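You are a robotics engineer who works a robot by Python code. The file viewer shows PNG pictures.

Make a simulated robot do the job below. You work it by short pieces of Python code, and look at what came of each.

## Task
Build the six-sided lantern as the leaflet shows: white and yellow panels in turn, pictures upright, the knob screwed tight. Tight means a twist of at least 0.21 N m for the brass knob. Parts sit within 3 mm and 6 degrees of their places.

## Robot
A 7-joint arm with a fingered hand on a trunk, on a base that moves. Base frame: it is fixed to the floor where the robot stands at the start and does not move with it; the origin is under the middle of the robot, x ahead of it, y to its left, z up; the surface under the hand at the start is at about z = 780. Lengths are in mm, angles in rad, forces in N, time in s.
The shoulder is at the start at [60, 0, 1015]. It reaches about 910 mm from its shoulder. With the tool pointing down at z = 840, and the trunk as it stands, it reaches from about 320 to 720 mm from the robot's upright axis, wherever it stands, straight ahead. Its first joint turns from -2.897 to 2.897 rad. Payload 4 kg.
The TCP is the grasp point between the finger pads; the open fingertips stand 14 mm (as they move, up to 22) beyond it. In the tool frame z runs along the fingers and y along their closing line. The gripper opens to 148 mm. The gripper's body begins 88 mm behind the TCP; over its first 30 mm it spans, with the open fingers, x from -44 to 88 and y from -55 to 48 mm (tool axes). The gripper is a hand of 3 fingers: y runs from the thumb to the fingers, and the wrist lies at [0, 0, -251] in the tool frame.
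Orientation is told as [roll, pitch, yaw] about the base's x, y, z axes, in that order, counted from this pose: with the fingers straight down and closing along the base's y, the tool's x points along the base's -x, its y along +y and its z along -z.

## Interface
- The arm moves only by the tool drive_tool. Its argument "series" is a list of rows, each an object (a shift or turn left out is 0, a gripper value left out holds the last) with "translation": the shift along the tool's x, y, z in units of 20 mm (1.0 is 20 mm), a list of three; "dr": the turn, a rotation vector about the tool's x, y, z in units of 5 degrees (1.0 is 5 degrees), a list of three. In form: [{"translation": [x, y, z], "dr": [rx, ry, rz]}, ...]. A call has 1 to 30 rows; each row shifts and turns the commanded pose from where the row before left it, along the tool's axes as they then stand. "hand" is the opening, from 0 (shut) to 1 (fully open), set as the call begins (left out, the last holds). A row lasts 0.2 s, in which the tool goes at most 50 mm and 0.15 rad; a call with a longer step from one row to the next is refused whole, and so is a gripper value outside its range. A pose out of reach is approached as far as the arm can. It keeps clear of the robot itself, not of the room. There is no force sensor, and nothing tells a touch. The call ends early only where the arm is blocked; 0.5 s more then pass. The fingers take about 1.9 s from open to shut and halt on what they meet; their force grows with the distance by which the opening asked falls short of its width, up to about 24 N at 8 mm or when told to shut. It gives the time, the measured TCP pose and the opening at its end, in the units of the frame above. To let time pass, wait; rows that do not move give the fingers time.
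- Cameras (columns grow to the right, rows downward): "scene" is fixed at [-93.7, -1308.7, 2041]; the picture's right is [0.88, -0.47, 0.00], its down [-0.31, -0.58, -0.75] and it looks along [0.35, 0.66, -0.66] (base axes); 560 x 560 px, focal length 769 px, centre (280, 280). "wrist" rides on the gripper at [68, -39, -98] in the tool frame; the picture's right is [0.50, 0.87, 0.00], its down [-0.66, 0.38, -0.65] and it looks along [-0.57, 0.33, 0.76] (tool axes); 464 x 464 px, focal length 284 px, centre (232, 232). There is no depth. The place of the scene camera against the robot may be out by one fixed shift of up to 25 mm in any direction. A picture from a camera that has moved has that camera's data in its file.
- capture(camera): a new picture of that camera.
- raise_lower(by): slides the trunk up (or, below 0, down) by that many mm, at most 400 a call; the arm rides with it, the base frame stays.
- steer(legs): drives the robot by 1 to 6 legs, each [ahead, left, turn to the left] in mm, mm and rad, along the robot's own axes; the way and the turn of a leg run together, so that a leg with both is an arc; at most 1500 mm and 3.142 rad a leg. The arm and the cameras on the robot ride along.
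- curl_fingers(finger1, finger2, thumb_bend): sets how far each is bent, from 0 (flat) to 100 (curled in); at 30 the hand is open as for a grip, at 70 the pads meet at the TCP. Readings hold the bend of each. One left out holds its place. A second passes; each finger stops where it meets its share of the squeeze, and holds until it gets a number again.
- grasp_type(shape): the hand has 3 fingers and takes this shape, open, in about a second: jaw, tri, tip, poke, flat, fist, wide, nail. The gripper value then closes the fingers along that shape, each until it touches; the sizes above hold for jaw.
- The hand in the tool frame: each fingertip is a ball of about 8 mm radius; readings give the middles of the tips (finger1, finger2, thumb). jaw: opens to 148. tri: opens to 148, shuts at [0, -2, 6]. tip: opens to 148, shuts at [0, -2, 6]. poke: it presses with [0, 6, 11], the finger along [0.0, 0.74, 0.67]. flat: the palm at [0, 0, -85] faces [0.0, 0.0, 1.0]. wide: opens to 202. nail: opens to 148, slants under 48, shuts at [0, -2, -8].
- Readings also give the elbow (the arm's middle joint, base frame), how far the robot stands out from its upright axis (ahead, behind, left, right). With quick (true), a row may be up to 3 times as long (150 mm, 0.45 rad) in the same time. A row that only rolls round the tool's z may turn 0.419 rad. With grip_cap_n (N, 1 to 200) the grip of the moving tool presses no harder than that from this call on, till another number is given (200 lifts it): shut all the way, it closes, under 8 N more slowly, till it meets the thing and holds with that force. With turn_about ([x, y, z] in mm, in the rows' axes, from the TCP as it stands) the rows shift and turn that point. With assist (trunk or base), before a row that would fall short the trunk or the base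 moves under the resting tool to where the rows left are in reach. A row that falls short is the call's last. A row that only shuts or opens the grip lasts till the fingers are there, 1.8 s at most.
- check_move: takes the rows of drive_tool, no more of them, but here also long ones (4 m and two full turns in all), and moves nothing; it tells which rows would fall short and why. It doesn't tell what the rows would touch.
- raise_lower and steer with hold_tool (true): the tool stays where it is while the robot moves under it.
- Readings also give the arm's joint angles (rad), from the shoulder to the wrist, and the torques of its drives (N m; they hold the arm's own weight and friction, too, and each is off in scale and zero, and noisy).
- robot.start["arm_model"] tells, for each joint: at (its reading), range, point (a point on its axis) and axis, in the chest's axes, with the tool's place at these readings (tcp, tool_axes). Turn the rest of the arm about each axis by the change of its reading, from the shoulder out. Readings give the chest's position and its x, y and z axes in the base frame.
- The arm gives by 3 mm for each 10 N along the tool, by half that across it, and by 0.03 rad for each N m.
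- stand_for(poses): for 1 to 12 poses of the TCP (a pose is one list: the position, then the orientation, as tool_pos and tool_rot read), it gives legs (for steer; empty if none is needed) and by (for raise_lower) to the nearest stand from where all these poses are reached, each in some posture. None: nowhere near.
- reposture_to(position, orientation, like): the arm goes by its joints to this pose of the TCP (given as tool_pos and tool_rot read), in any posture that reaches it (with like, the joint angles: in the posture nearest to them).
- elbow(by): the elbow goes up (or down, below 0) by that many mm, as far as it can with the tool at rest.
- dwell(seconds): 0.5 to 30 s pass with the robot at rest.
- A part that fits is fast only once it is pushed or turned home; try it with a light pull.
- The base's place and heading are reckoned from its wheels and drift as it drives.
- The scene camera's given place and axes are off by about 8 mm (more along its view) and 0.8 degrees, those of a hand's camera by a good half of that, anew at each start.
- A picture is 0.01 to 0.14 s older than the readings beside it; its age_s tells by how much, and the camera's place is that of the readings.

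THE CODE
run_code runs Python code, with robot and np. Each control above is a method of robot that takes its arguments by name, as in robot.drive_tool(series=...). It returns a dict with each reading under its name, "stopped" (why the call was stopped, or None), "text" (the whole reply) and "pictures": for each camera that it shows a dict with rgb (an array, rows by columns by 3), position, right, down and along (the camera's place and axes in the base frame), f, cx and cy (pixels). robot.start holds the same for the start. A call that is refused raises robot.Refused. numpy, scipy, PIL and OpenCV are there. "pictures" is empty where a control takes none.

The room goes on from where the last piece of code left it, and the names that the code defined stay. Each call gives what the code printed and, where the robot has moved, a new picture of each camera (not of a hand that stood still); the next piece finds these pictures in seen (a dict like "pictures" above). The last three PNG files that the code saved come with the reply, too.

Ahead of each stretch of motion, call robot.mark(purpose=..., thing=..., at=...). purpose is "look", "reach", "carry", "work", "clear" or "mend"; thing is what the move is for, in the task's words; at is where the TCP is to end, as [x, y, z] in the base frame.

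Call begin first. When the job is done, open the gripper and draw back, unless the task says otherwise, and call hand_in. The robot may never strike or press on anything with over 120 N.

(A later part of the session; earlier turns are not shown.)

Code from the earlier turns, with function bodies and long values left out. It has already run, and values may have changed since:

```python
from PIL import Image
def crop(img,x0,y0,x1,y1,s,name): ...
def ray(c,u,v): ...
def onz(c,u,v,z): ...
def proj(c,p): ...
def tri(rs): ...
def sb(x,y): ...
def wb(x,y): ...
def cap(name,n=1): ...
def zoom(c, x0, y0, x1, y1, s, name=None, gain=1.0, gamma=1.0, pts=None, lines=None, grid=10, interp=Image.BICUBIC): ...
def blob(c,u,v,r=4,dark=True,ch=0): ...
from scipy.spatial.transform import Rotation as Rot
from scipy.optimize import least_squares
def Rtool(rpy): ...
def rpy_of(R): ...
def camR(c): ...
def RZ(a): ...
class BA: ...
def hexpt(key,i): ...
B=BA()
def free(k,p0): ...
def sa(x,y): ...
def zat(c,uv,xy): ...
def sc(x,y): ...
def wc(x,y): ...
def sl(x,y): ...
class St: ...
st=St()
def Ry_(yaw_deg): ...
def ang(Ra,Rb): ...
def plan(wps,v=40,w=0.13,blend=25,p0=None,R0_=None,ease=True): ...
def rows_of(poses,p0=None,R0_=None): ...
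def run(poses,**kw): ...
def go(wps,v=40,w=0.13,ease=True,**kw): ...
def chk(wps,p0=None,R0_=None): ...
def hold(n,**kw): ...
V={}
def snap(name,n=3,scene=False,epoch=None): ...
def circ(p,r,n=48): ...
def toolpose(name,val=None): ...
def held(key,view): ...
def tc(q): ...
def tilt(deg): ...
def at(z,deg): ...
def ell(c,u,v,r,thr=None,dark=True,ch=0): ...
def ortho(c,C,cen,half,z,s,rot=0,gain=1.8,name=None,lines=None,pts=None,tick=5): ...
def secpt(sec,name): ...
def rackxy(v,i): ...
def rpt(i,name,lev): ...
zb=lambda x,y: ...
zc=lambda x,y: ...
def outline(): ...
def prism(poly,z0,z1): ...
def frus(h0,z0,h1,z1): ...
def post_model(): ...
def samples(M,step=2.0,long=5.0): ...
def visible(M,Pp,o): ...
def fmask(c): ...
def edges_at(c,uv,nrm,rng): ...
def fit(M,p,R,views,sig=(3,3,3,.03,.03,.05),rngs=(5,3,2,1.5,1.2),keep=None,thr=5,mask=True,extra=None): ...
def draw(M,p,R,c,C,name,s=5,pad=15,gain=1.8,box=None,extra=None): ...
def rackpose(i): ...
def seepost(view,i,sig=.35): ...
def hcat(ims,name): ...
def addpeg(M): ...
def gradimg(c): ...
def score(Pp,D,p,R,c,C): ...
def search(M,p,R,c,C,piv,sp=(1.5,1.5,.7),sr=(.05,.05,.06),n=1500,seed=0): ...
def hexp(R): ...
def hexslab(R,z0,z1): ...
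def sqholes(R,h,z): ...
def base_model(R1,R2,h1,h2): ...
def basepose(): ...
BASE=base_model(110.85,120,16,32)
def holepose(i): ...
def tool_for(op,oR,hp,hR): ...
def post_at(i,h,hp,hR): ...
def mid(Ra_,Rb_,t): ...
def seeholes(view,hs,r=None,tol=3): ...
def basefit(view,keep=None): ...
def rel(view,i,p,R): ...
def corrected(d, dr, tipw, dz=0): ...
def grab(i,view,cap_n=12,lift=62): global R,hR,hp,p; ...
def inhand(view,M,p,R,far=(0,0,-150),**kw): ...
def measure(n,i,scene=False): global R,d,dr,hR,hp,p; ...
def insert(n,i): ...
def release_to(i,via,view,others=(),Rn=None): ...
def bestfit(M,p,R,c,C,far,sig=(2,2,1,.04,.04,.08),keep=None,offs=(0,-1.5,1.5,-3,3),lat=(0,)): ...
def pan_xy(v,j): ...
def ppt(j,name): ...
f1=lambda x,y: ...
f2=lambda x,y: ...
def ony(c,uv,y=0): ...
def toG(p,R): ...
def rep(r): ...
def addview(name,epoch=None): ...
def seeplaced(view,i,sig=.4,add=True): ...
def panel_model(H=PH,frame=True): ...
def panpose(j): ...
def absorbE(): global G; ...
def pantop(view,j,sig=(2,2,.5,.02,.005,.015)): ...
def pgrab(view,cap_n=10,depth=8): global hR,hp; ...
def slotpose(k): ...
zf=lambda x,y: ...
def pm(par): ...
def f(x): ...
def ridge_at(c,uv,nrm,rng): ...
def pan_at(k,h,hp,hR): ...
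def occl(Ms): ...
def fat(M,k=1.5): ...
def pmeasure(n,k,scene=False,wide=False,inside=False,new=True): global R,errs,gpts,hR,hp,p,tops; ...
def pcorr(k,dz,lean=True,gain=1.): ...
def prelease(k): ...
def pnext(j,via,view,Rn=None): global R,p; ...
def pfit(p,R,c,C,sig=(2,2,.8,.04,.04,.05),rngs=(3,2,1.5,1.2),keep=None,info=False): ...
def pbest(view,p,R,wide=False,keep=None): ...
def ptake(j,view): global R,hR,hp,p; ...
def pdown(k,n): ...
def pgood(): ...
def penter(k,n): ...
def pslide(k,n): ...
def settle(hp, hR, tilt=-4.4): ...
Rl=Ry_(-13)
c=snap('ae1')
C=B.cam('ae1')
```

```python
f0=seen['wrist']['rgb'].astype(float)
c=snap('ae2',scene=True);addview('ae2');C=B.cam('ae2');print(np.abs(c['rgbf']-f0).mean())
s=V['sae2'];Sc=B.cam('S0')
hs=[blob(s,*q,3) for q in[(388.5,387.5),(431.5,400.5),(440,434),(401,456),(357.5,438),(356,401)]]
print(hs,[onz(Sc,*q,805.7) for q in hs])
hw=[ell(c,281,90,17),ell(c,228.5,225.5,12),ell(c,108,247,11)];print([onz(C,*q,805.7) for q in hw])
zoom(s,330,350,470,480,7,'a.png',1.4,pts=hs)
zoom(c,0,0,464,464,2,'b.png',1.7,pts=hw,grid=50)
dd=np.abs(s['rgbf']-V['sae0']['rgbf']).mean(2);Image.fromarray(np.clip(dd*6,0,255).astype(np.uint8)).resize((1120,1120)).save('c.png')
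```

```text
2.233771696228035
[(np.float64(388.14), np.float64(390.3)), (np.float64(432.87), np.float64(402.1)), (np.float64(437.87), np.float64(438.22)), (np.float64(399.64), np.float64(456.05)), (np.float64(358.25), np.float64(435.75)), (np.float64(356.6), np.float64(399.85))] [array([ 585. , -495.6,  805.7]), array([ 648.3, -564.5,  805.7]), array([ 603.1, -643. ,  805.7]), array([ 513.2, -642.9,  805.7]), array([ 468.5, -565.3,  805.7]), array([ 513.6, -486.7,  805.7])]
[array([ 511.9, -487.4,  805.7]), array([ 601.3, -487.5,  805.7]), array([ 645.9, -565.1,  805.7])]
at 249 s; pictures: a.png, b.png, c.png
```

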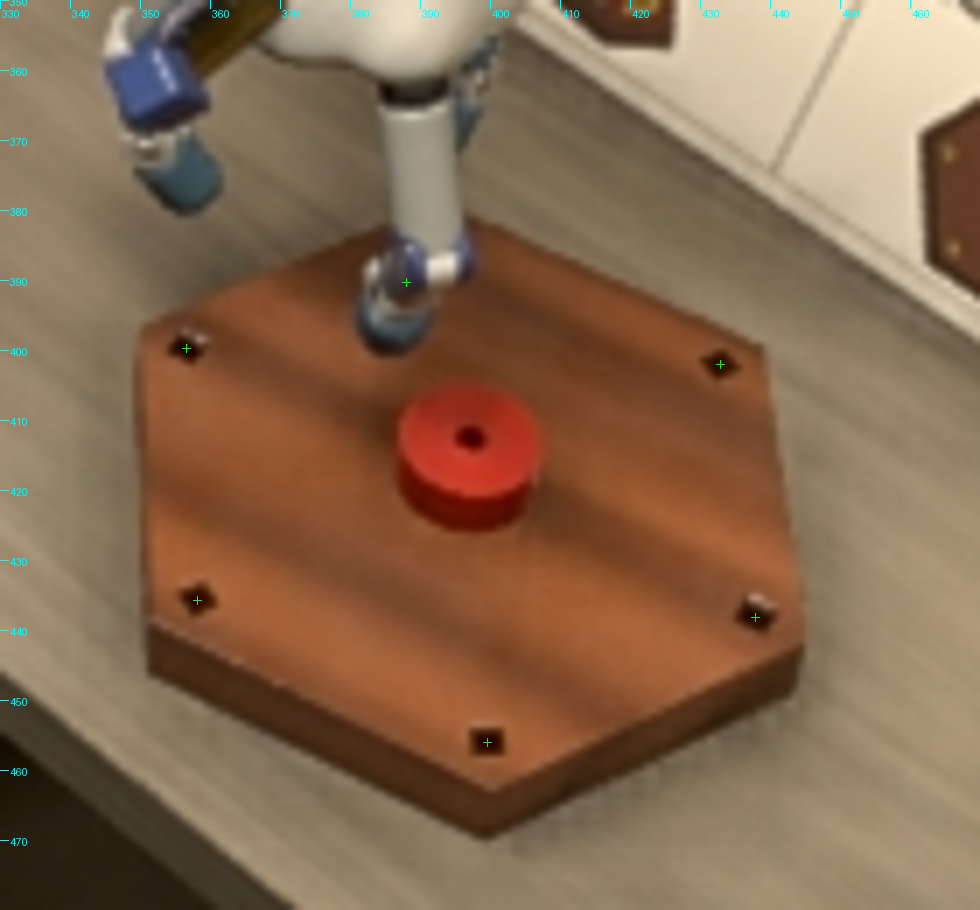

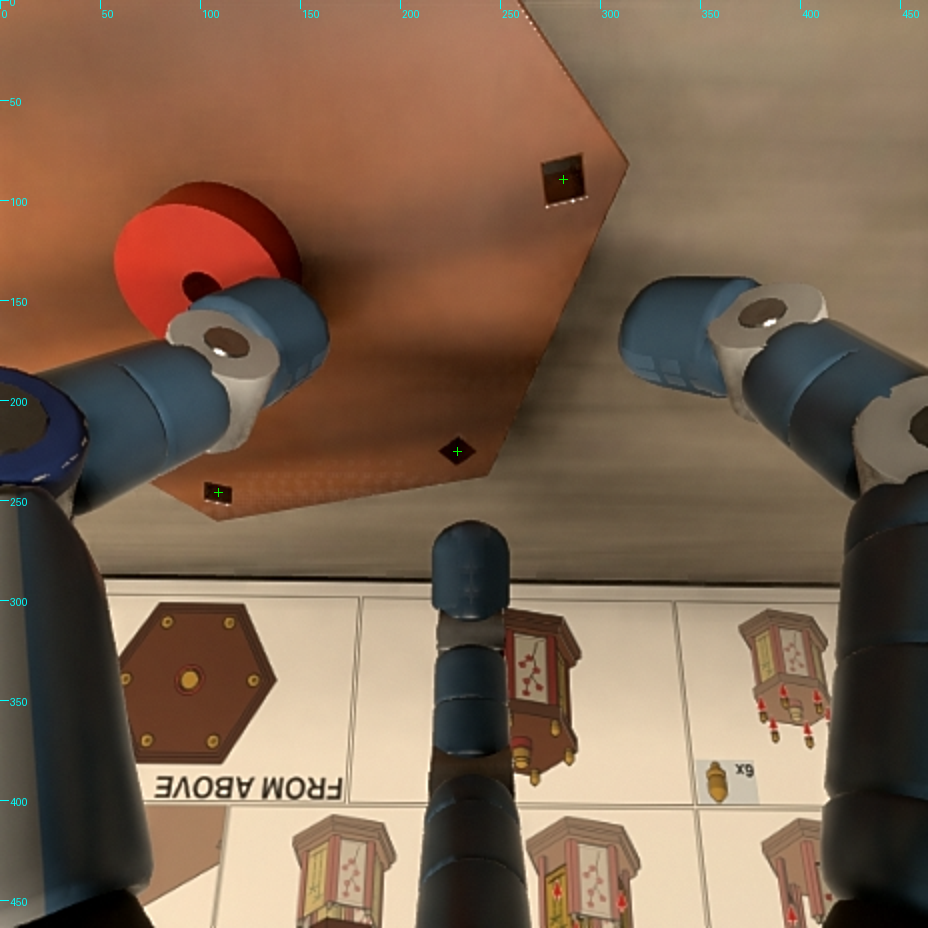

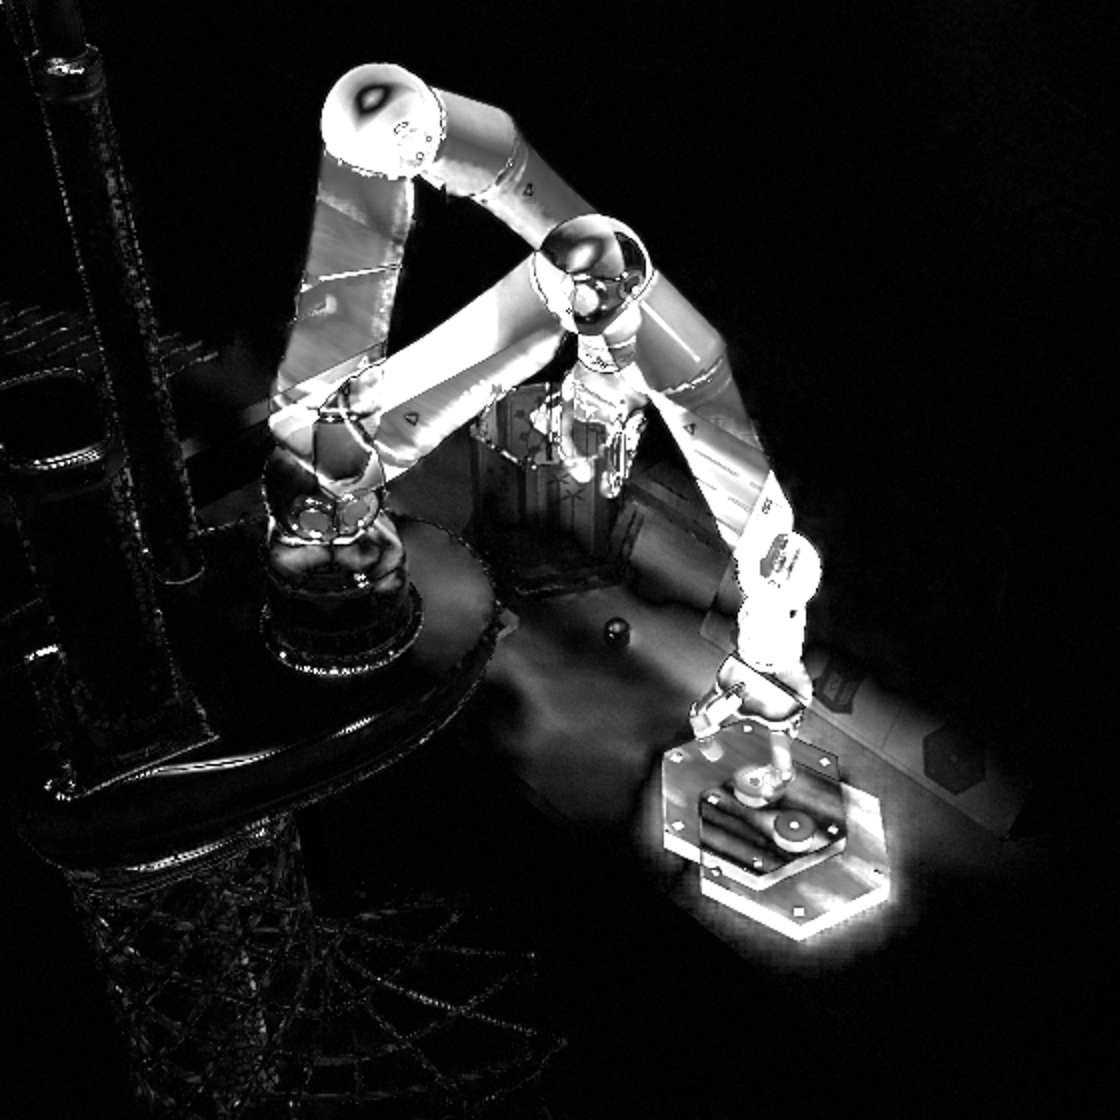

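```python
LIDR,LIDH,BOSSR,BOSSH=104.,24.2,20.,18.2
def cyl(r,z0,z1,n=36):
    t=np.linspace(0,2*np.pi,n,endpoint=False);poly=np.c_[r*np.cos(t),r*np.sin(t)];T,E=prism(poly,z0,z1)
    T+=[(np.r_[poly[i],z1],np.r_[poly[(i+1)%n],z1],np.array([0,0,z1])) for i in range(n)]
    return T,[e for i,e in enumerate(E) if i%3!=2]
def lid_model():
    T,E=hexslab(LIDR,-LIDH,0);t,e=cyl(BOSSR,0,BOSSH);_,e2=cyl(4.5,0,BOSSH+.01,16)
    return dict(T=np.array(T+t),E=np.array(E+e+e2[1::2]+sqholes(90,4.4,0.01)))
LID=lid_model()
lp=np.array([556.6,-565.2,805.7]);lR=RZ(0.002)
lp,lR,inf=fit(LID,lp,lR,[(V['ae2'],B.cam('ae2'))],sig=(2,2,.5,.003,.003,.02));print(lp,np.degrees(Rot.from_matrix(lR).as_rotvec()),inf)
robot.mark(purpose='reach',thing='lid',at=[float(lp[0]),float(lp[1]),821.5])
go([(np.r_[lp[:2],862],Rl),(np.r_[lp[:2],850],Rl,15)],v=30,hand=0.42)
c=snap('ae3');addview('ae3');C=B.cam('ae3')
lp,lR,inf=fit(LID,lp,lR,[(c,C)],sig=(2,2,.5,.003,.003,.02));print(lp,np.degrees(Rot.from_matrix(lR).as_rotvec()),inf,toolpose('ae3')[0])
draw(LID,lp,lR,c,C,'a.png',3,box=(0,0,464,320))
```

```text
[ 556.5 -564.4  806.5] [-0.  -0.1 -0.1] {'n': [113], 'rms': 0.59, 'sd': [0.07, 0.05, 0.13, 0.11, 0.07, 0.06]}
t 250.3 pos [ 555.3 -566.   851.5] rpy [  0.2  -0.1 -13.2] err [-1.2 -1.6  1.5] deg [0.21, -0.11, -0.18] w 62.8 stopped None
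   q [0.684, 0.81, -0.131, 1.792, 0.187, 0.553, -2.271] tq [0.19, -16.22, -0.97, -3.86, -0.1, 0.0, 0.04] chestz 1153.3
[ 556.6 -566.6  807.7] [-0.1  0.1 -0. ] {'n': [142], 'rms': 0.57, 'sd': [0.05, 0.05, 0.06, 0.06, 0.05, 0.04]} [ 554.7 -565.2  850.9]
at 250 s; pictures: scene, wrist, a.png
```

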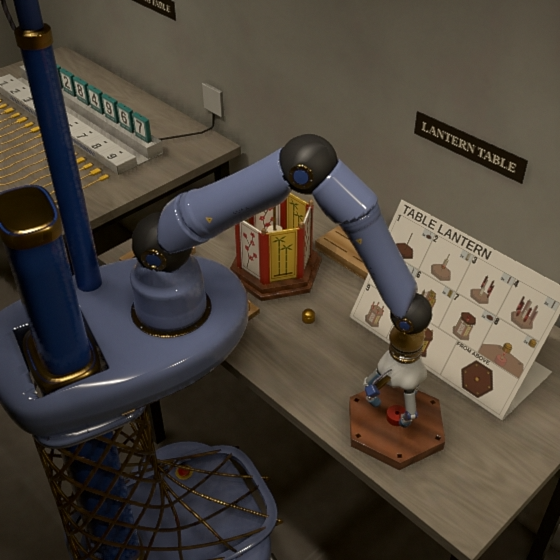

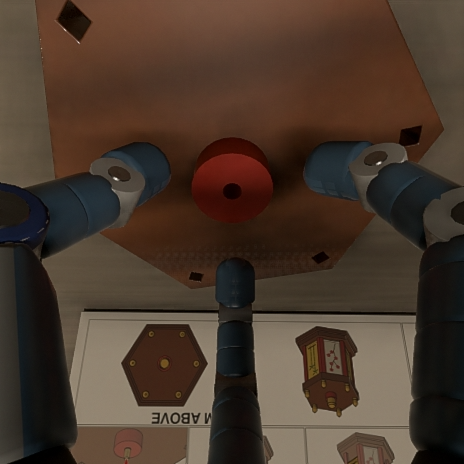

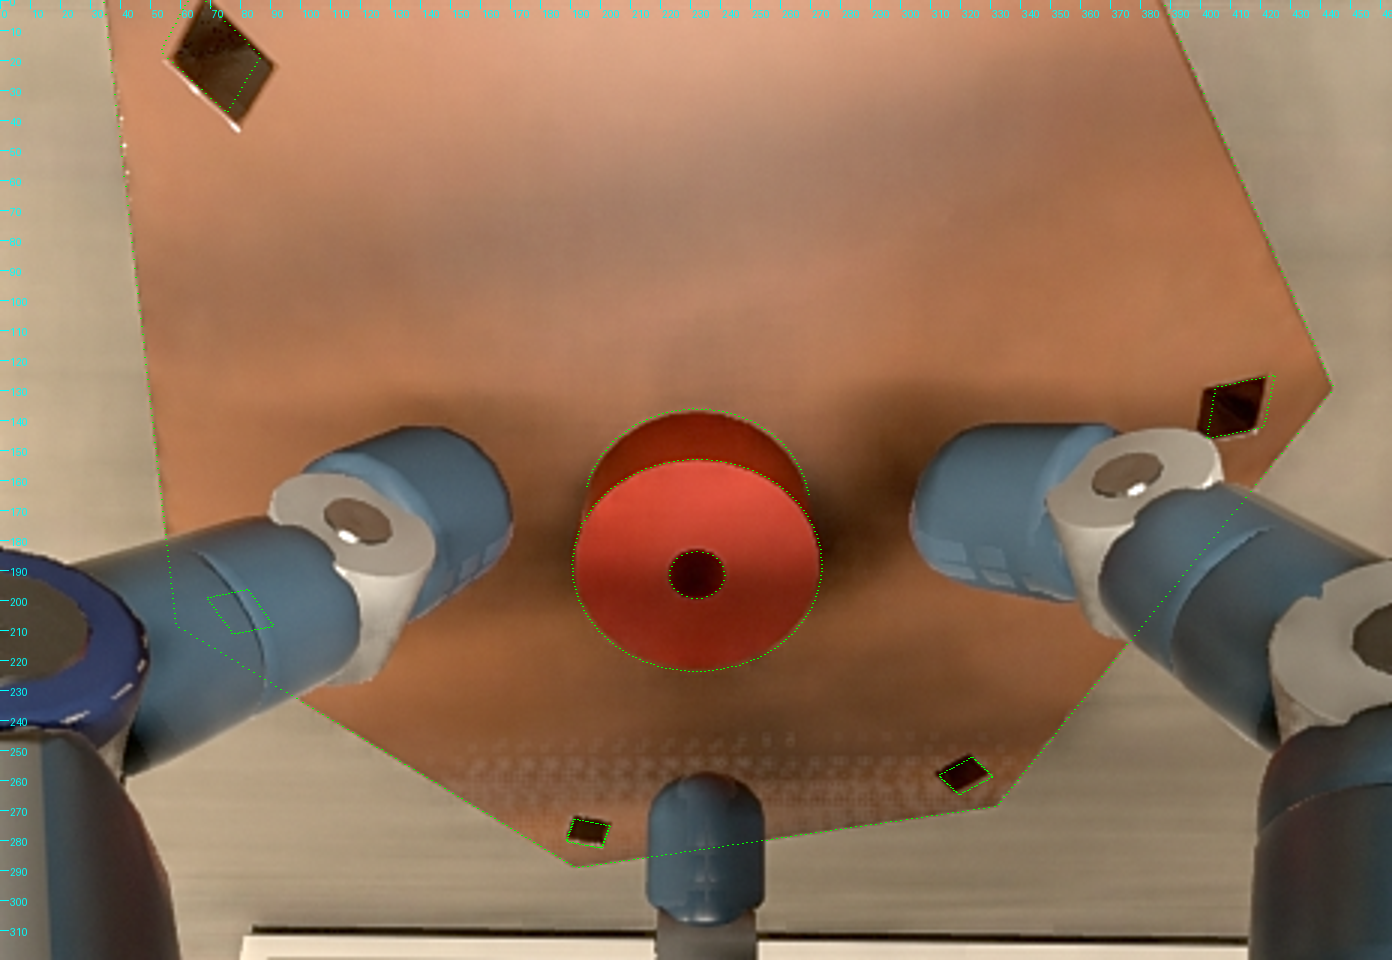

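```python
import inspect
print(st.p, rpy_of(st.R), lp)
```

```text
[ 556.5 -564.4  850. ] [ 0.   0.  -0.2] [ 556.6 -566.6  807.7]
at 250 s; pictures: none, as the robot has not moved
```

```python
snap('ae4',3,scene=True); addview('ae4')
c=V['ae4']; C=B.cam('ae4')
draw(LID,lp,lR,c,C,'o1.png',s=2,box=(0,0,464,464),gain=1.3)
Image.fromarray(V['sae4']['rgb']).resize((1120,1120),Image.BICUBIC).save('o2.png')
print(LIDR,LIDH,BOSSR,BOSSH, toolpose('ae4')[0])
```

```text
104.0 24.2 20.0 18.2 [ 554.7 -565.2  850.9]
at 250 s; pictures: o1.png, o2.png
```

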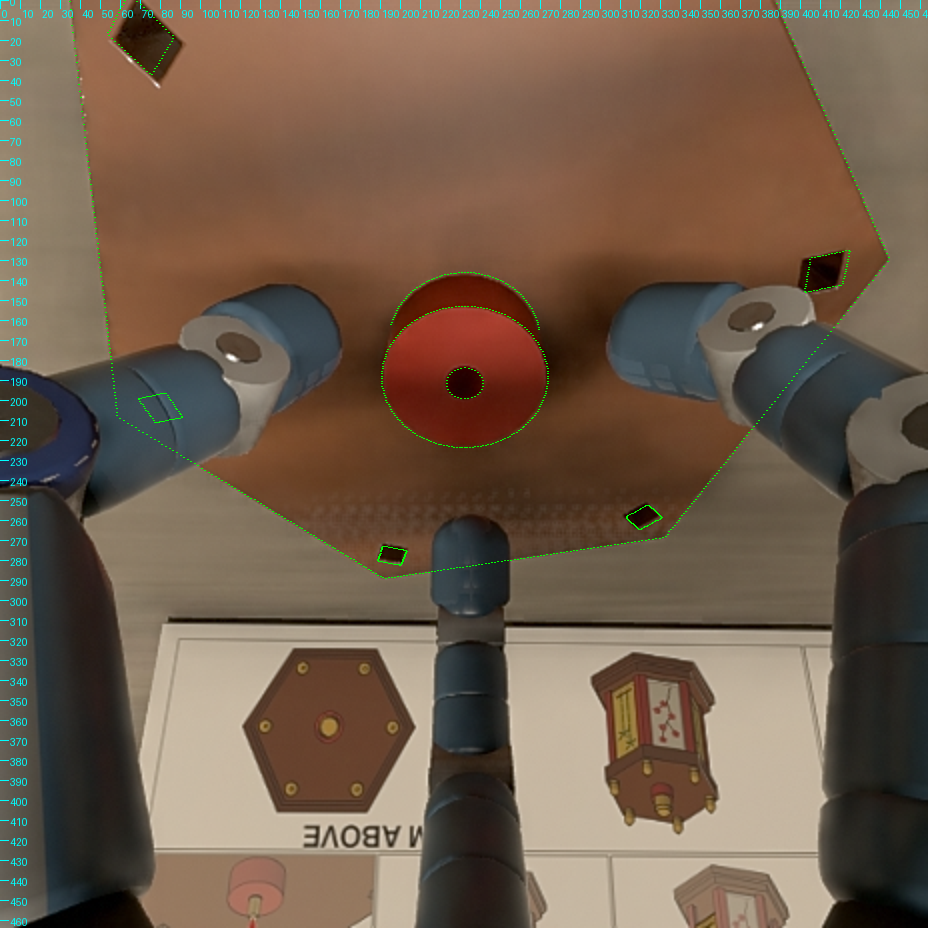

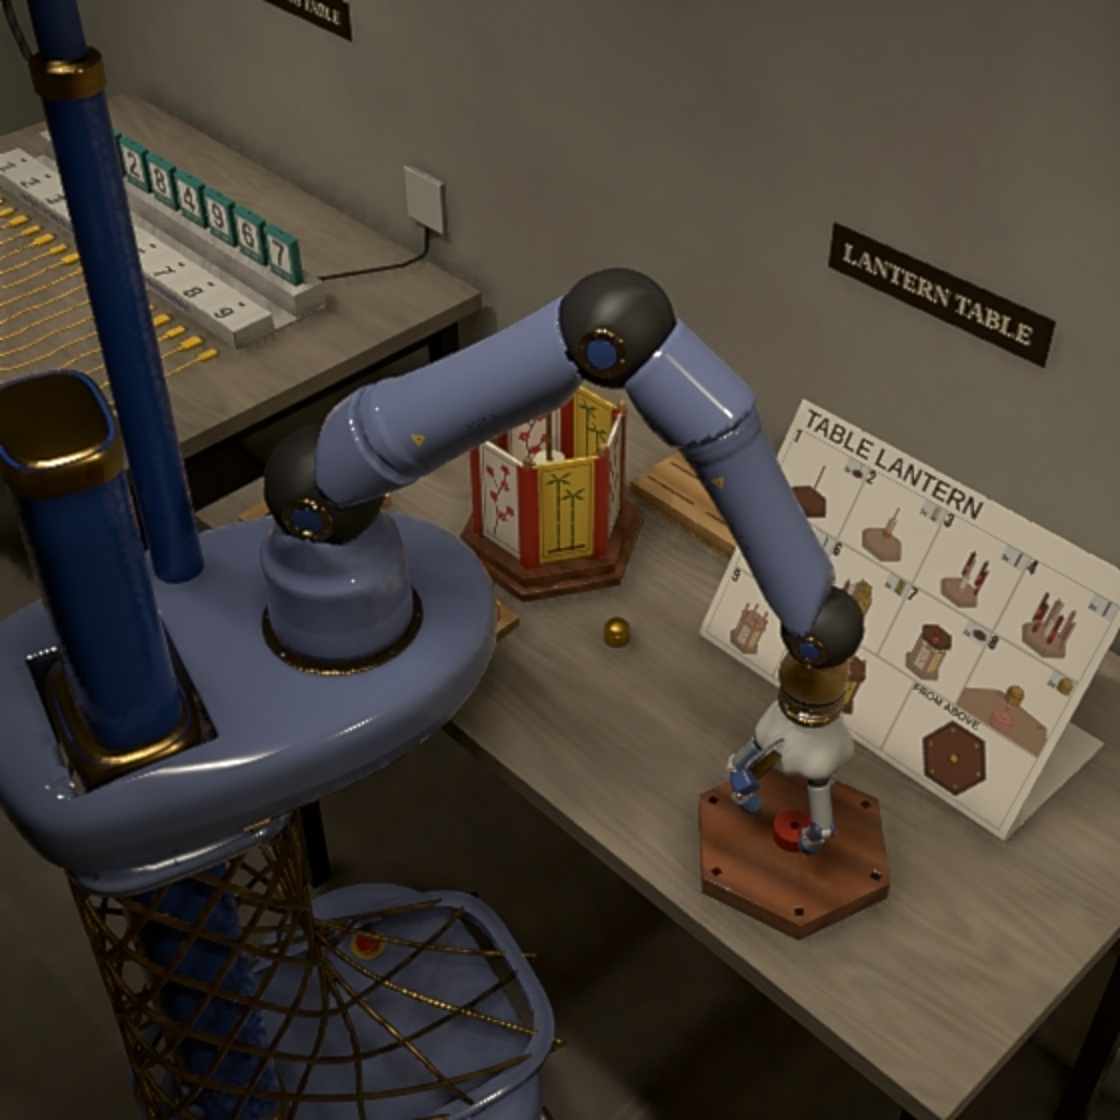

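```python
z1=zoom(c,40,0,110,60,8,None,1.5,gamma=.8); z2=zoom(c,385,110,445,170,8,None,1.5,gamma=.8); z3=zoom(c,170,250,230,310,8,None,2,gamma=.8); z4=zoom(c,295,235,355,295,8,None,2,gamma=.8)
hcat([z1,z2],'o1.png'); hcat([z3,z4],'o2.png')
```

```text
at 250 s; pictures: o1.png, o2.png
```

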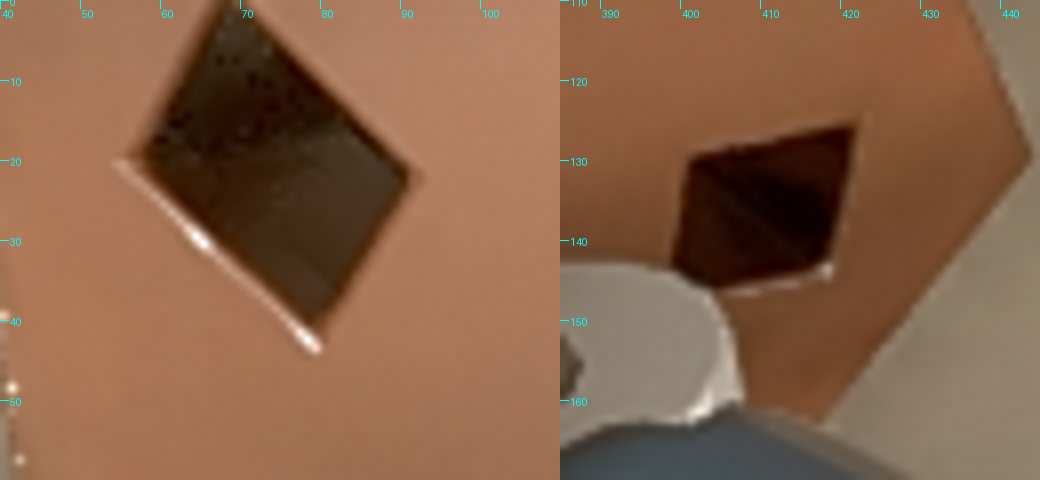

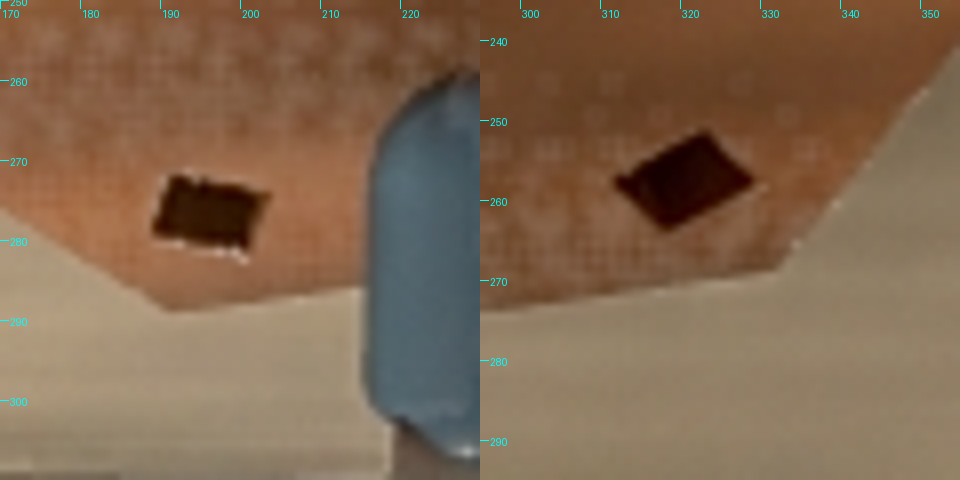

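```python
pts=np.array([(56.5,20.3),(79.7,42.5),(91.5,21.8),(401,129.5),(422,125.3),(418.3,143.7),(191.2,271.7),(203.7,274),(200.7,281.7),(188.7,279.7),(311.5,257.5),(323,251),(329.5,257.5),(318,263.7)])
cor=[(i,a,b) for i in range(6) for a,b in[(1,1),(-1,1),(-1,-1),(1,-1)]]
def cw(k,h,p,R,Rr=90): i,a,b=k; return p+R@(RZ(i*np.pi/3)@np.array([Rr+a*h,b*h,0]))
allp=proj(C,np.array([cw(k,4.6,lp,lR) for k in cor]))
asg=[cor[np.argmin(np.linalg.norm(allp-q,axis=1))] for q in pts];print(asg)
def f(x):
    p=lp+x[:3];R=Rot.from_rotvec(x[3:6]).as_matrix()@lR
    return np.r_[(proj(C,np.array([cw(k,x[6],p,R) for k in asg]))-pts).ravel()/.5, Rot.from_matrix(R).as_rotvec()[:2]/.004]
o=least_squares(f,np.r_[np.zeros(6),4.5]);print(o.x.round(4),o.fun.round(1))
lp2=lp+o.x[:3];lR2=Rot.from_rotvec(o.x[3:6]).as_matrix()@lR;print(lp2,np.degrees(Rot.from_matrix(lR2).as_rotvec()))
for q in [(444,129),(191,289),(332.3,268.7)]:
    w=onz(C,q,lp2[2]);print(w,np.linalg.norm((w-lp2)[:2]))
```

```text
[(4, 1, 1), (4, -1, 1), (4, -1, -1), (2, -1, 1), (2, 1, 1), (2, 1, -1), (0, -1, -1), (0, -1, 1), (0, 1, 1), (0, 1, -1), (1, -1, -1), (1, -1, 1), (1, 1, 1), (1, 1, -1)]
[ 1.2  0.4 -2.3 -0.  -0.  -0.   4.7] [ 0.1  0.4 -0.4 -1.2  0.1  0.6  0.3  0.2 -0.1 -0.1 -0.5 -0.3  0.  -0.5  0.4 -0.1  0.5  0.2 -0.2 -0.5 -1.1 -0.1 -0.3 -0.3  1.   0.8  0.4  1.  -0.8
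  0. ]
[ 557.8 -566.2  805.4] [-0.2  0.  -0.1]
Traceback (most recent call last):
  File "code106", line 13, in <module>
    w=onz(C,q,lp2[2]);print(w,np.linalg.norm((w-lp2)[:2]))
TypeError: onz() missing 1 required positional argument: 'z'
at 250 s; pictures: none, as the robot has not moved
```

```python
for q in [(444,129),(191,289),(332.3,268.7)]:
    w=onz(C,q[0],q[1],lp2[2]);print(w,np.linalg.norm((w-lp2)[:2]))
def lid_model():
    T,E=hexslab(LIDR,-LIDH,0);t,e=cyl(BOSSR,0,BOSSH);_,e2=cyl(4.5,0,BOSSH+.01,16)
    return dict(T=np.array(T+t),E=np.array(E+e+e2[1::2]+sqholes(90,4.7,0.01)))
for LIDR in (104.5,105,105.5,106):
  for BOSSH,BOSSR in ((18,20),(20,20),(18.5,20.5)):
    LID=lid_model();p_,R_,inf=fit(LID,lp2,lR2,[(c,C)],sig=(1,1,1,.01,.01,.01),rngs=(3,2,1.5,1.2));print(LIDR,BOSSH,BOSSR,p_,np.degrees(Rot.from_matrix(R_).as_rotvec()),inf)
```

```text
[ 504.8 -475.1  805.4] 105.38001124429081
[ 663.2 -567.   805.4] 105.41782646496559
[ 610.4 -474.8  805.4] 105.44631882857283
104.5 18 20 [ 557.2 -566.4  806.7] [-0.3 -0.  -0.1] {'n': [178], 'rms': 0.62, 'sd': [0.05, 0.04, 0.07, 0.06, 0.06, 0.04]}
104.5 20 20 [ 556.9 -566.9  806.3] [-0.  -0.5  0.1] {'n': [141], 'rms': 0.59, 'sd': [0.05, 0.05, 0.06, 0.07, 0.06, 0.05]}
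104.5 18.5 20.5 [ 557.4 -566.1  806.4] [-0.3 -0.1 -0.1] {'n': [124], 'rms': 0.63, 'sd': [0.06, 0.07, 0.08, 0.08, 0.06, 0.04]}
105 18 20 [ 557.2 -566.3  806.4] [-0.2  0.1 -0.1] {'n': [184], 'rms': 0.49, 'sd': [0.04, 0.04, 0.05, 0.05, 0.05, 0.04]}
105 20 20 [ 556.9 -566.6  806.1] [ 0.1 -0.3  0. ] {'n': [150], 'rms': 0.63, 'sd': [0.05, 0.05, 0.06, 0.06, 0.06, 0.05]}
105 18.5 20.5 [ 557.2 -566.3  806.4] [-0.2  0.1 -0.1] {'n': [138], 'rms': 0.49, 'sd': [0.05, 0.06, 0.05, 0.07, 0.05, 0.04]}
105.5 18 20 [ 557.6 -566.2  805.8] [-0.2  0.1 -0.1] {'n': [197], 'rms': 0.44, 'sd': [0.04, 0.04, 0.05, 0.05, 0.05, 0.04]}
105.5 20 20 [ 557.6 -566.2  805.8] [-0.2  0.  -0.1] {'n': [156], 'rms': 0.5, 'sd': [0.05, 0.06, 0.05, 0.06, 0.05, 0.04]}
105.5 18.5 20.5 [ 557.6 -566.1  805.8] [-0.3  0.1 -0.1] {'n': [158], 'rms': 0.52, 'sd': [0.04, 0.05, 0.05, 0.06, 0.05, 0.04]}
106 18 20 [ 557.9 -566.1  805.2] [-0.1  0.1 -0.1] {'n': [201], 'rms': 0.44, 'sd': [0.04, 0.04, 0.05, 0.05, 0.05, 0.04]}
106 20 20 [ 557.9 -566.1  805.2] [-0.1  0.1 -0.1] {'n': [160], 'rms': 0.46, 'sd': [0.04, 0.05, 0.05, 0.06, 0.05, 0.04]}
106 18.5 20.5 [ 557.9 -566.1  805.2] [-0.2  0.1 -0.1] {'n': [162], 'rms': 0.5, 'sd': [0.04, 0.05, 0.05, 0.06, 0.05, 0.04]}
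at 250 s; pictures: none, as the robot has not moved
```

```python
LIDR,BOSSH,BOSSR=105.6,18.,20.;LID=lid_model()
lp,lR,inf=fit(LID,lp2,lR2,[(c,C)],sig=(1,1,1,.01,.01,.01),rngs=(3,2,1.5,1.2));print(lp)
tp,tR=toolpose('ae4')
tgt=st.p+np.r_[(lp-tp)[:2]*.8,0];tgt[2]=821.6
robot.mark(purpose='reach',thing='lid',at=[float(x) for x in tgt])
r=go([(tgt,st.R)],v=15)
r=hold(1,hand=0.0,grip_cap_n=200)
snap('af0',3);addview('af0');print(toolpose('af0')[0])
p_,R_,inf=fit(LID,lp,lR,[(V['af0'],B.cam('af0'))],sig=(2,2,1,.02,.02,.03));print(p_,np.degrees(Rot.from_matrix(R_).as_rotvec()),inf)
draw(LID,p_,R_,V['af0'],B.cam('af0'),'o1.png',s=2,box=(0,0,464,464),gain=1.3)
```

```text
[ 557.7 -566.2  805.7]
t 251.5 pos [ 558.7 -564.9  820.7] rpy [  0.2  -0.1 -13.2] err [-0.2  0.3 -0.9] deg [0.21, -0.11, -0.18] w 62.8 stopped None
   q [0.693, 0.887, -0.115, 1.763, 0.188, 0.506, -2.267] tq [0.21, -16.41, -0.61, -3.47, -0.04, -0.06, 0.07] chestz 1153.3
t 253.2 pos [ 558.5 -564.7  820.4] rpy [  0.2  -0.1 -13.2] err [-0.4  0.5 -1.2] deg [0.21, -0.11, -0.18] w 36.5 stopped None
   q [0.693, 0.885, -0.115, 1.765, 0.19, 0.504, -2.267] tq [-0.66, -16.44, -0.94, -4.26, -0.01, -0.12, 0.09] chestz 1153.2
[ 557.4 -565.   820.9]
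[ 557.3 -565.3  805.5] [-0.1 -0.  -0. ] {'n': [166], 'rms': 0.52, 'sd': [0.04, 0.04, 0.04, 0.04, 0.04, 0.04]}
at 253 s; pictures: scene, wrist, o1.png
```

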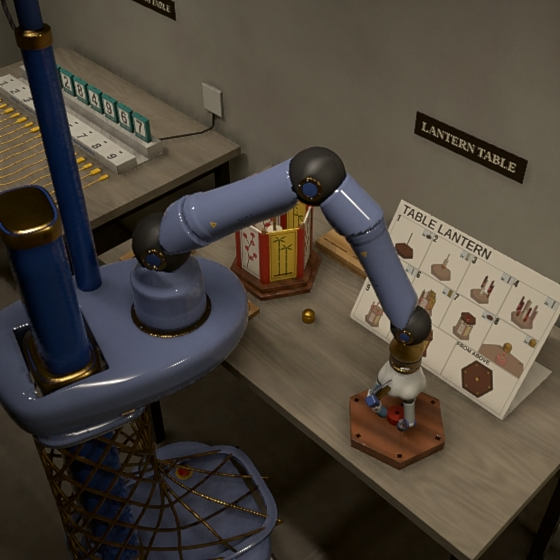

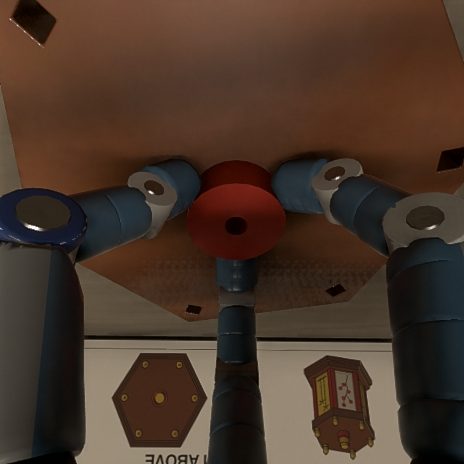

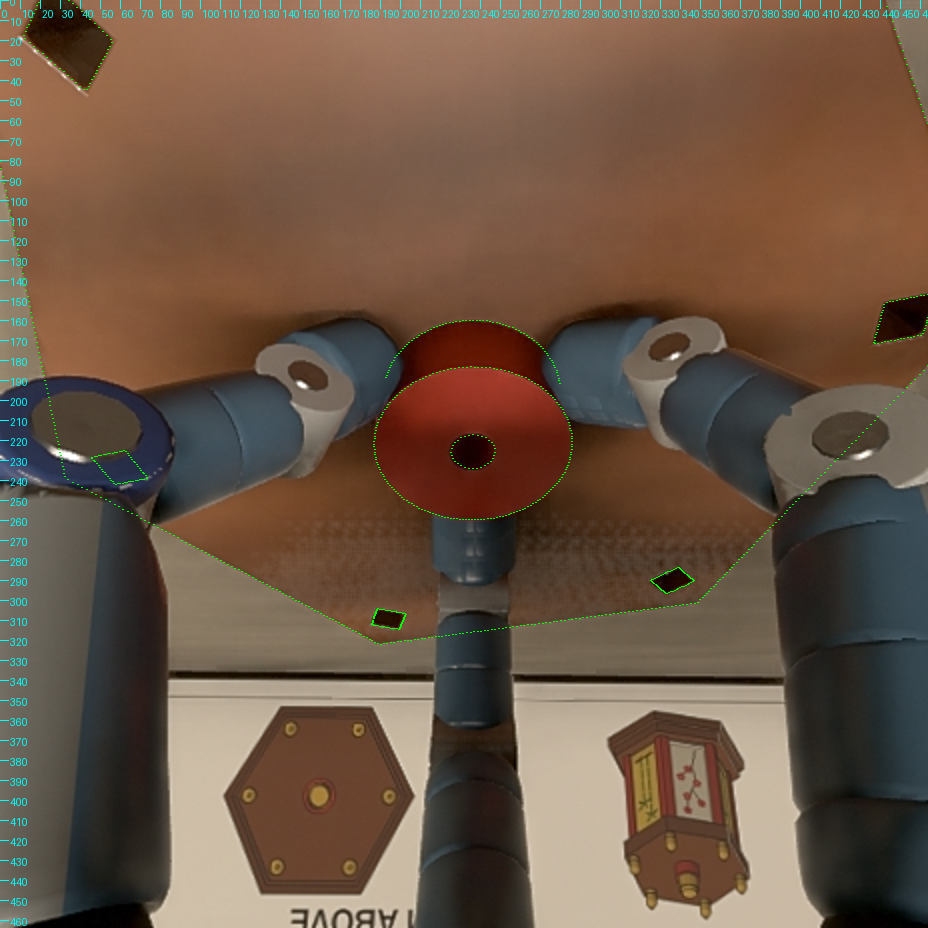

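```python
tp,tR=toolpose('af0');hpL,hRL=tR.T@(p_-tp),tR.T@R_;print(hpL)
robot.mark(purpose='carry',thing='lid',at=[566.5,-19.9,1003.])
r=go([(st.p+[0,0,55],st.R)],v=15)
snap('af1',3);addview('af1');tp,tR=toolpose('af1')
def lidfit(name,hp,hR,sig=(2,2,2,.04,.04,.03),show='o1.png'):
    tp,tR=toolpose(name)
    p_,R_,inf=fit(LID,tp+tR@hp,tR@hR,[(V[name],B.cam(name))],sig=sig,rngs=(6,4,3,2,1.5,1.2),keep=lambda P,W:P[:,2]>-1)
    print(name,'lid',p_,np.degrees(Rot.from_matrix(R_).as_rotvec()).round(2),'hand',tR.T@(p_-tp),inf)
    if show: draw(LID,p_,R_,V[name],B.cam(name),show,s=2,box=(0,0,464,464),gain=1.3)
    return p_,R_,tR.T@(p_-tp),tR.T@R_
p_,R_,hpL,hRL=lidfit('af1',hpL,hRL)
```

```text
[ 0.1 -0.4 15.4]
t 254.9 pos [ 558.2 -566.3  875.5] rpy [  0.2  -0.1 -13.2] err [-0.7 -1.1 -1.1] deg [0.21, -0.11, -0.18] w 35.9 stopped None
   q [0.66, 0.757, -0.159, 1.791, 0.195, 0.609, -2.272] tq [-0.21, -16.83, -1.09, -5.46, -0.08, 0.17, 0.11] chestz 1151.4
af1 lid [ 557.6 -566.1  859.8] [0.4 0.5 0.4] hand [-0.2 -0.1 15.4] {'n': [156], 'rms': 0.54, 'sd': [0.04, 0.04, 0.05, 0.05, 0.04, 0.04]}
at 255 s; pictures: scene, wrist, o1.png
```

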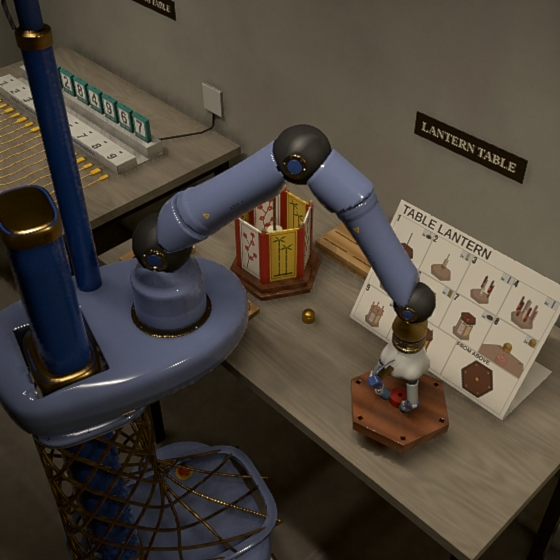

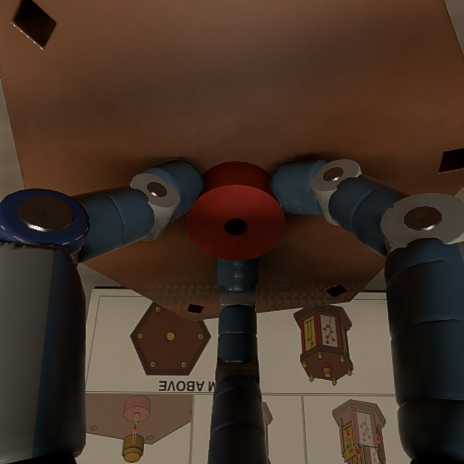

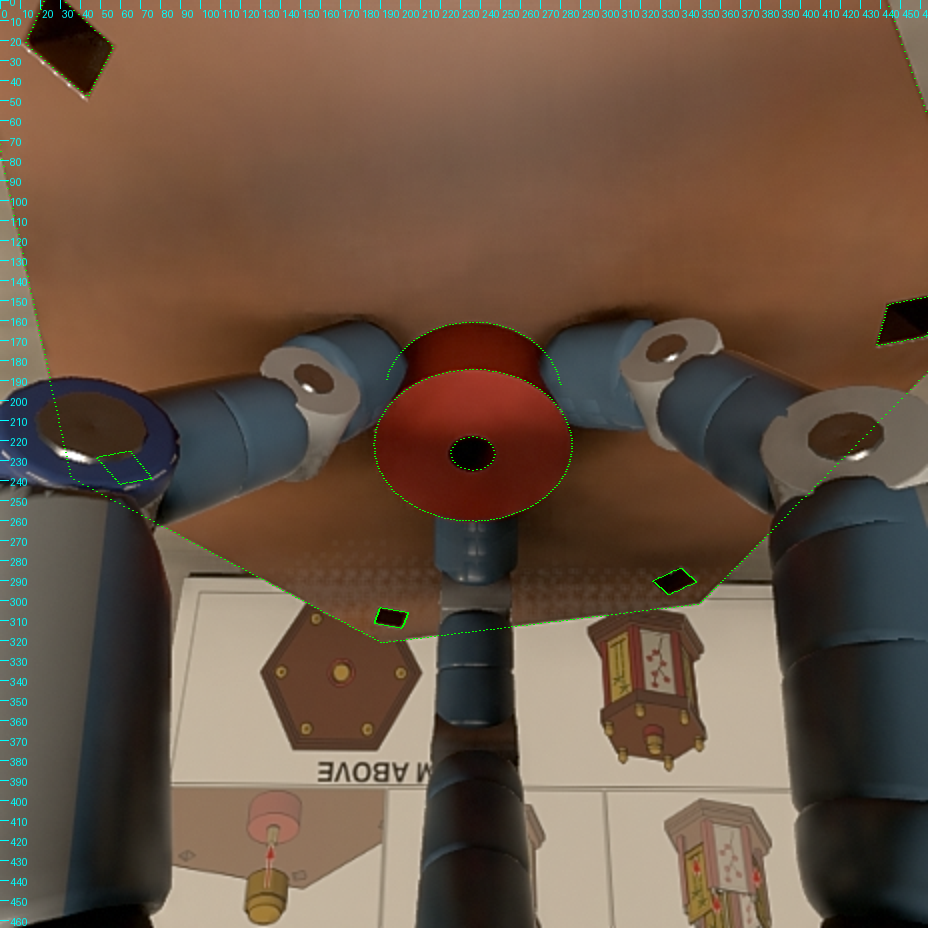

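```python
print(B.val['base'], basepose()[0], np.degrees(Rot.from_matrix(basepose()[1]).as_rotvec()))
hs=np.array([B.pt('h%d'%i) for i in range(6)]);cen=hs.mean(0);print(cen,np.degrees(np.arctan2(*(hs-cen)[:,1::-1].T)))
yawL=np.degrees(np.arctan2(*(hs[2]-cen)[1::-1]));RLid=RZ(np.radians(yawL));print(yawL)
pT,RT=tool_for(np.r_[cen[:2],1021.6+12+LIDH],RLid,hpL,hRL);print(pT,np.degrees(rpy_of(RT)))
wps=[(np.array([560,-530,980.]),mid(st.R,RT,.2)),(np.array([566,-330,1082.]),mid(st.R,RT,.6)),(np.array([566,-100,1084.]),RT),(pT+[0,0,1.],RT,15)]
chk(wps)
```

```text
[566.5 -19.9 813.1  90.   -2.3] [566.5 -19.9 813.1] [  -0.    -0.  -133.2]
[566.5 -19.9 813.1] [-133.2  -73.2  -13.2   46.8  106.8  166.8]
-13.224454158486648
[ 566.2  -19.6 1073.2] [ -0.1  -0.6 -26.8]
every row is in reach
fingertips at the last pose, as now bent (base frame): [[553.0, 1.0, 1069.0], [589.0, -17.0, 1070.0], [554.0, -41.0, 1070.0]]
at 255 s; pictures: scene, wrist
```

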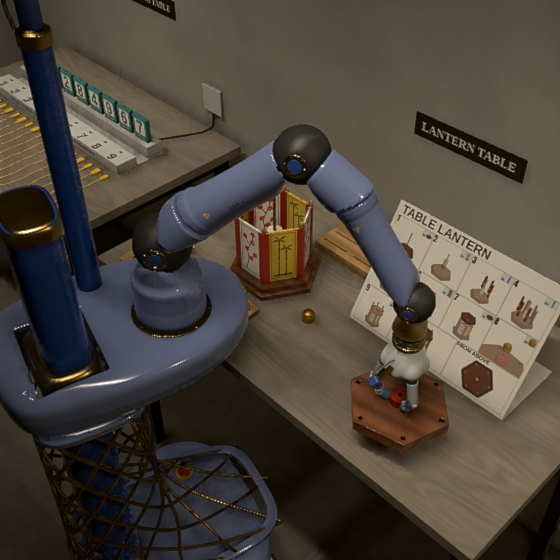

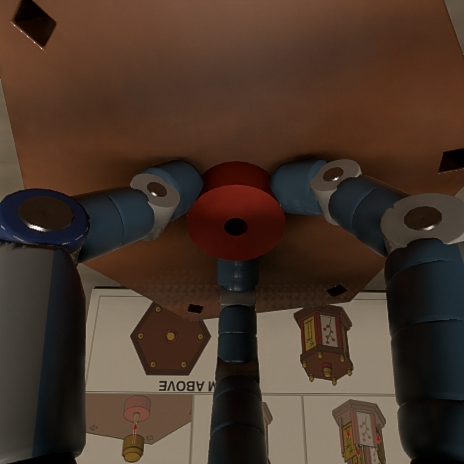

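```python
S=B.cam('S0');cs=cap('scene',8);V['s_pre_lid']=cs
bp,bR=basepose()
p_,R_,inf=fit(BASE,bp,bR,[(cs,S)],sig=(3,3,.2,.002,.002,.03),rngs=(2,1.5,1.2));print(p_,inf)
assert np.linalg.norm((p_-bp)[:2])<2.5
r=go(wps,v=32)
snap('af2',3,scene=True);addview('af2')
p_,R_,hpL,hRL=lidfit('af2',hpL,hRL)
draw(LID,p_,R_,V['saf2'],S,'o2.png',s=7,box=(215,120,335,300))
```

```text
[565.4 -22.4 813.1] {'n': [197], 'rms': 0.6, 'sd': [0.23, 0.3, 0.2, 0.09, 0.1, 0.21]}
Traceback (most recent call last):
  File "code111", line 5, in <module>
    assert np.linalg.norm((p_-bp)[:2])<2.5
           ^^^^^^^^^^^^^^^^^^^^^^^^^^^^^^^
AssertionError
at 255 s; pictures: none, as the robot has not moved
```

```python
ks=[k for k in V if V[k]['rgb'].shape[0]==560];print(ks)
for k in ks[:3]+ks[-14:]:
    try:
        p_,R_,inf=fit(BASE,bp,bR,[(V[k],S)],sig=(3,3,.2,.002,.002,.03),rngs=(2,1.5,1.2));print(k,p_,inf['n'],inf['rms'])
    except Exception as e: print(k,e)
a=draw(BASE,bp,bR,cs,S,None,s=6,box=(225,190,335,305));b=draw(BASE,bp,bR,V[ks[0]],S,None,s=6,box=(225,190,335,305));hcat([a,b],'o1.png')
```

```text
['sa2', 'sb1', 'sb2', 'sb4', 'sb5', 'sp1', 'sp5', 'sq1', 'sq3', 'sr1', 'ss1', 'st1', 'su1', 'sv1', 'sv3', 'sw1', 'sx1', 'sy1L', 'sy2', 'sy7', 'sz1', 'sz1L', 'sz2', 'sz5', 'saa1', 'saa1L', 'saa5', 'sab1', 'sab1L', 'sab5', 'sac1', 'sac1L', 'sac6', 'sad1', 'sad1L', 'sad5', 'sae0', 'sae2', 'sae4', 's_pre_lid']
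sa2 [566.1 -20.7 813.2] [250] 0.59
sb1 [565.7 -20.8 813.2] [302] 0.54
sb2 [565.7 -20.8 813.2] [302] 0.53
saa5 [565.3 -22.  813.1] [195] 0.62
sab1 [565.3 -21.9 813.2] [198] 0.64
sab1L [565.3 -21.8 813.2] [197] 0.62
sab5 [565.4 -21.9 813.2] [195] 0.63
sac1 [565.4 -22.  813.1] [197] 0.62
sac1L [565.4 -22.  813.2] [196] 0.63
sac6 [565.5 -22.  813.2] [193] 0.63
sad1 [565.4 -22.1 813.2] [194] 0.62
sad1L [565.4 -22.  813.2] [196] 0.63
sad5 [564.8 -22.2 813.1] [188] 0.61
sae0 [565.1 -22.5 813.1] [195] 0.65
sae2 [565.5 -22.6 813.1] [201] 0.59
sae4 [565.4 -22.3 813.1] [197] 0.6
s_pre_lid [565.4 -22.4 813.1] [197] 0.6
at 255 s; pictures: o1.png
```

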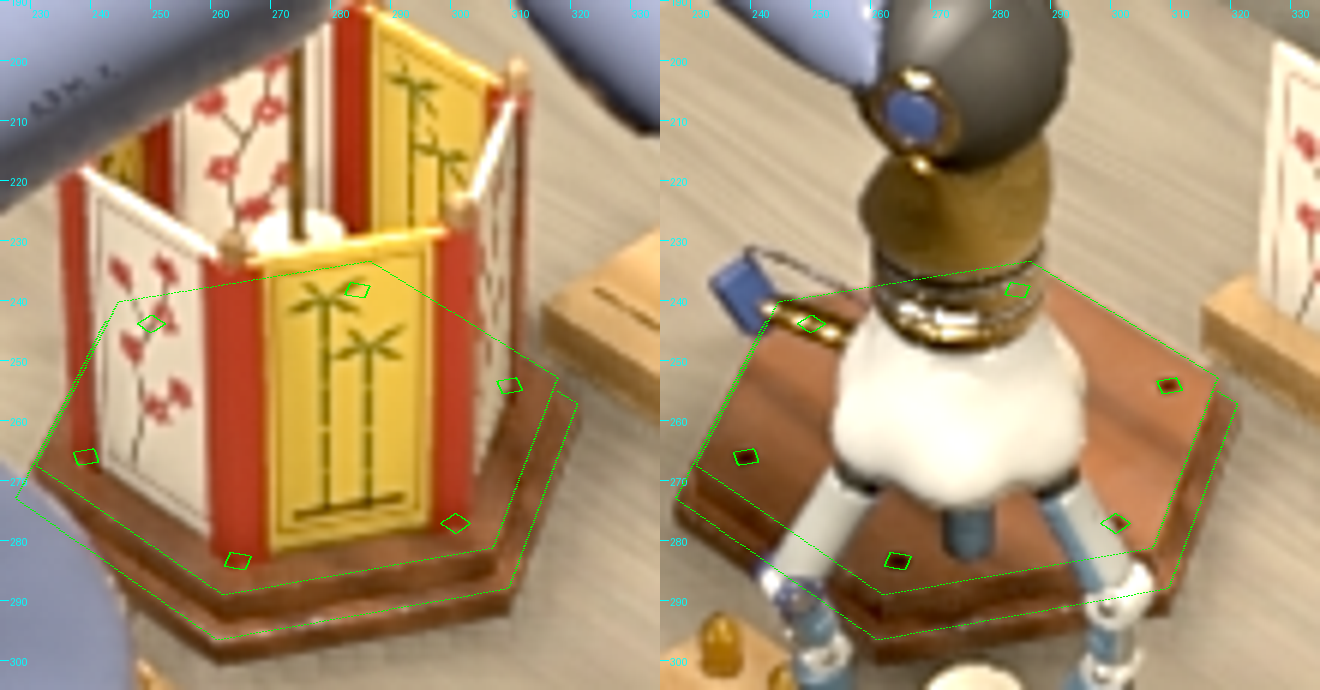

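```python
r=go(wps,v=32)
snap('af2',3,scene=True);addview('af2')
p_,R_,hpL,hRL=lidfit('af2',hpL,hRL)
draw(LID,p_,R_,V['saf2'],S,'o2.png',s=7,box=(215,120,335,300))
```

```text
t 260.1 pos [ 567.3  -21.  1075.1] rpy [  0.   -0.5 -27. ] err [ 1.2 -1.4  0.9] deg [0.09, 0.03, -0.28] w 36.5 stopped None
   q [-0.342, 0.239, 0.253, 1.915, -0.08, 0.99, -0.463] tq [0.13, -12.43, 0.56, -6.78, 0.06, 0.03, 0.05] chestz 1151.4
af2 lid [ 566.8  -21.6 1059.4] [ -0.1   0.3 -13.6] hand [-0.7 -0.1 15.4] {'n': [163], 'rms': 0.49, 'sd': [0.04, 0.04, 0.04, 0.04, 0.04, 0.04]}
at 260 s; pictures: scene, wrist, o1.png, o2.png
```

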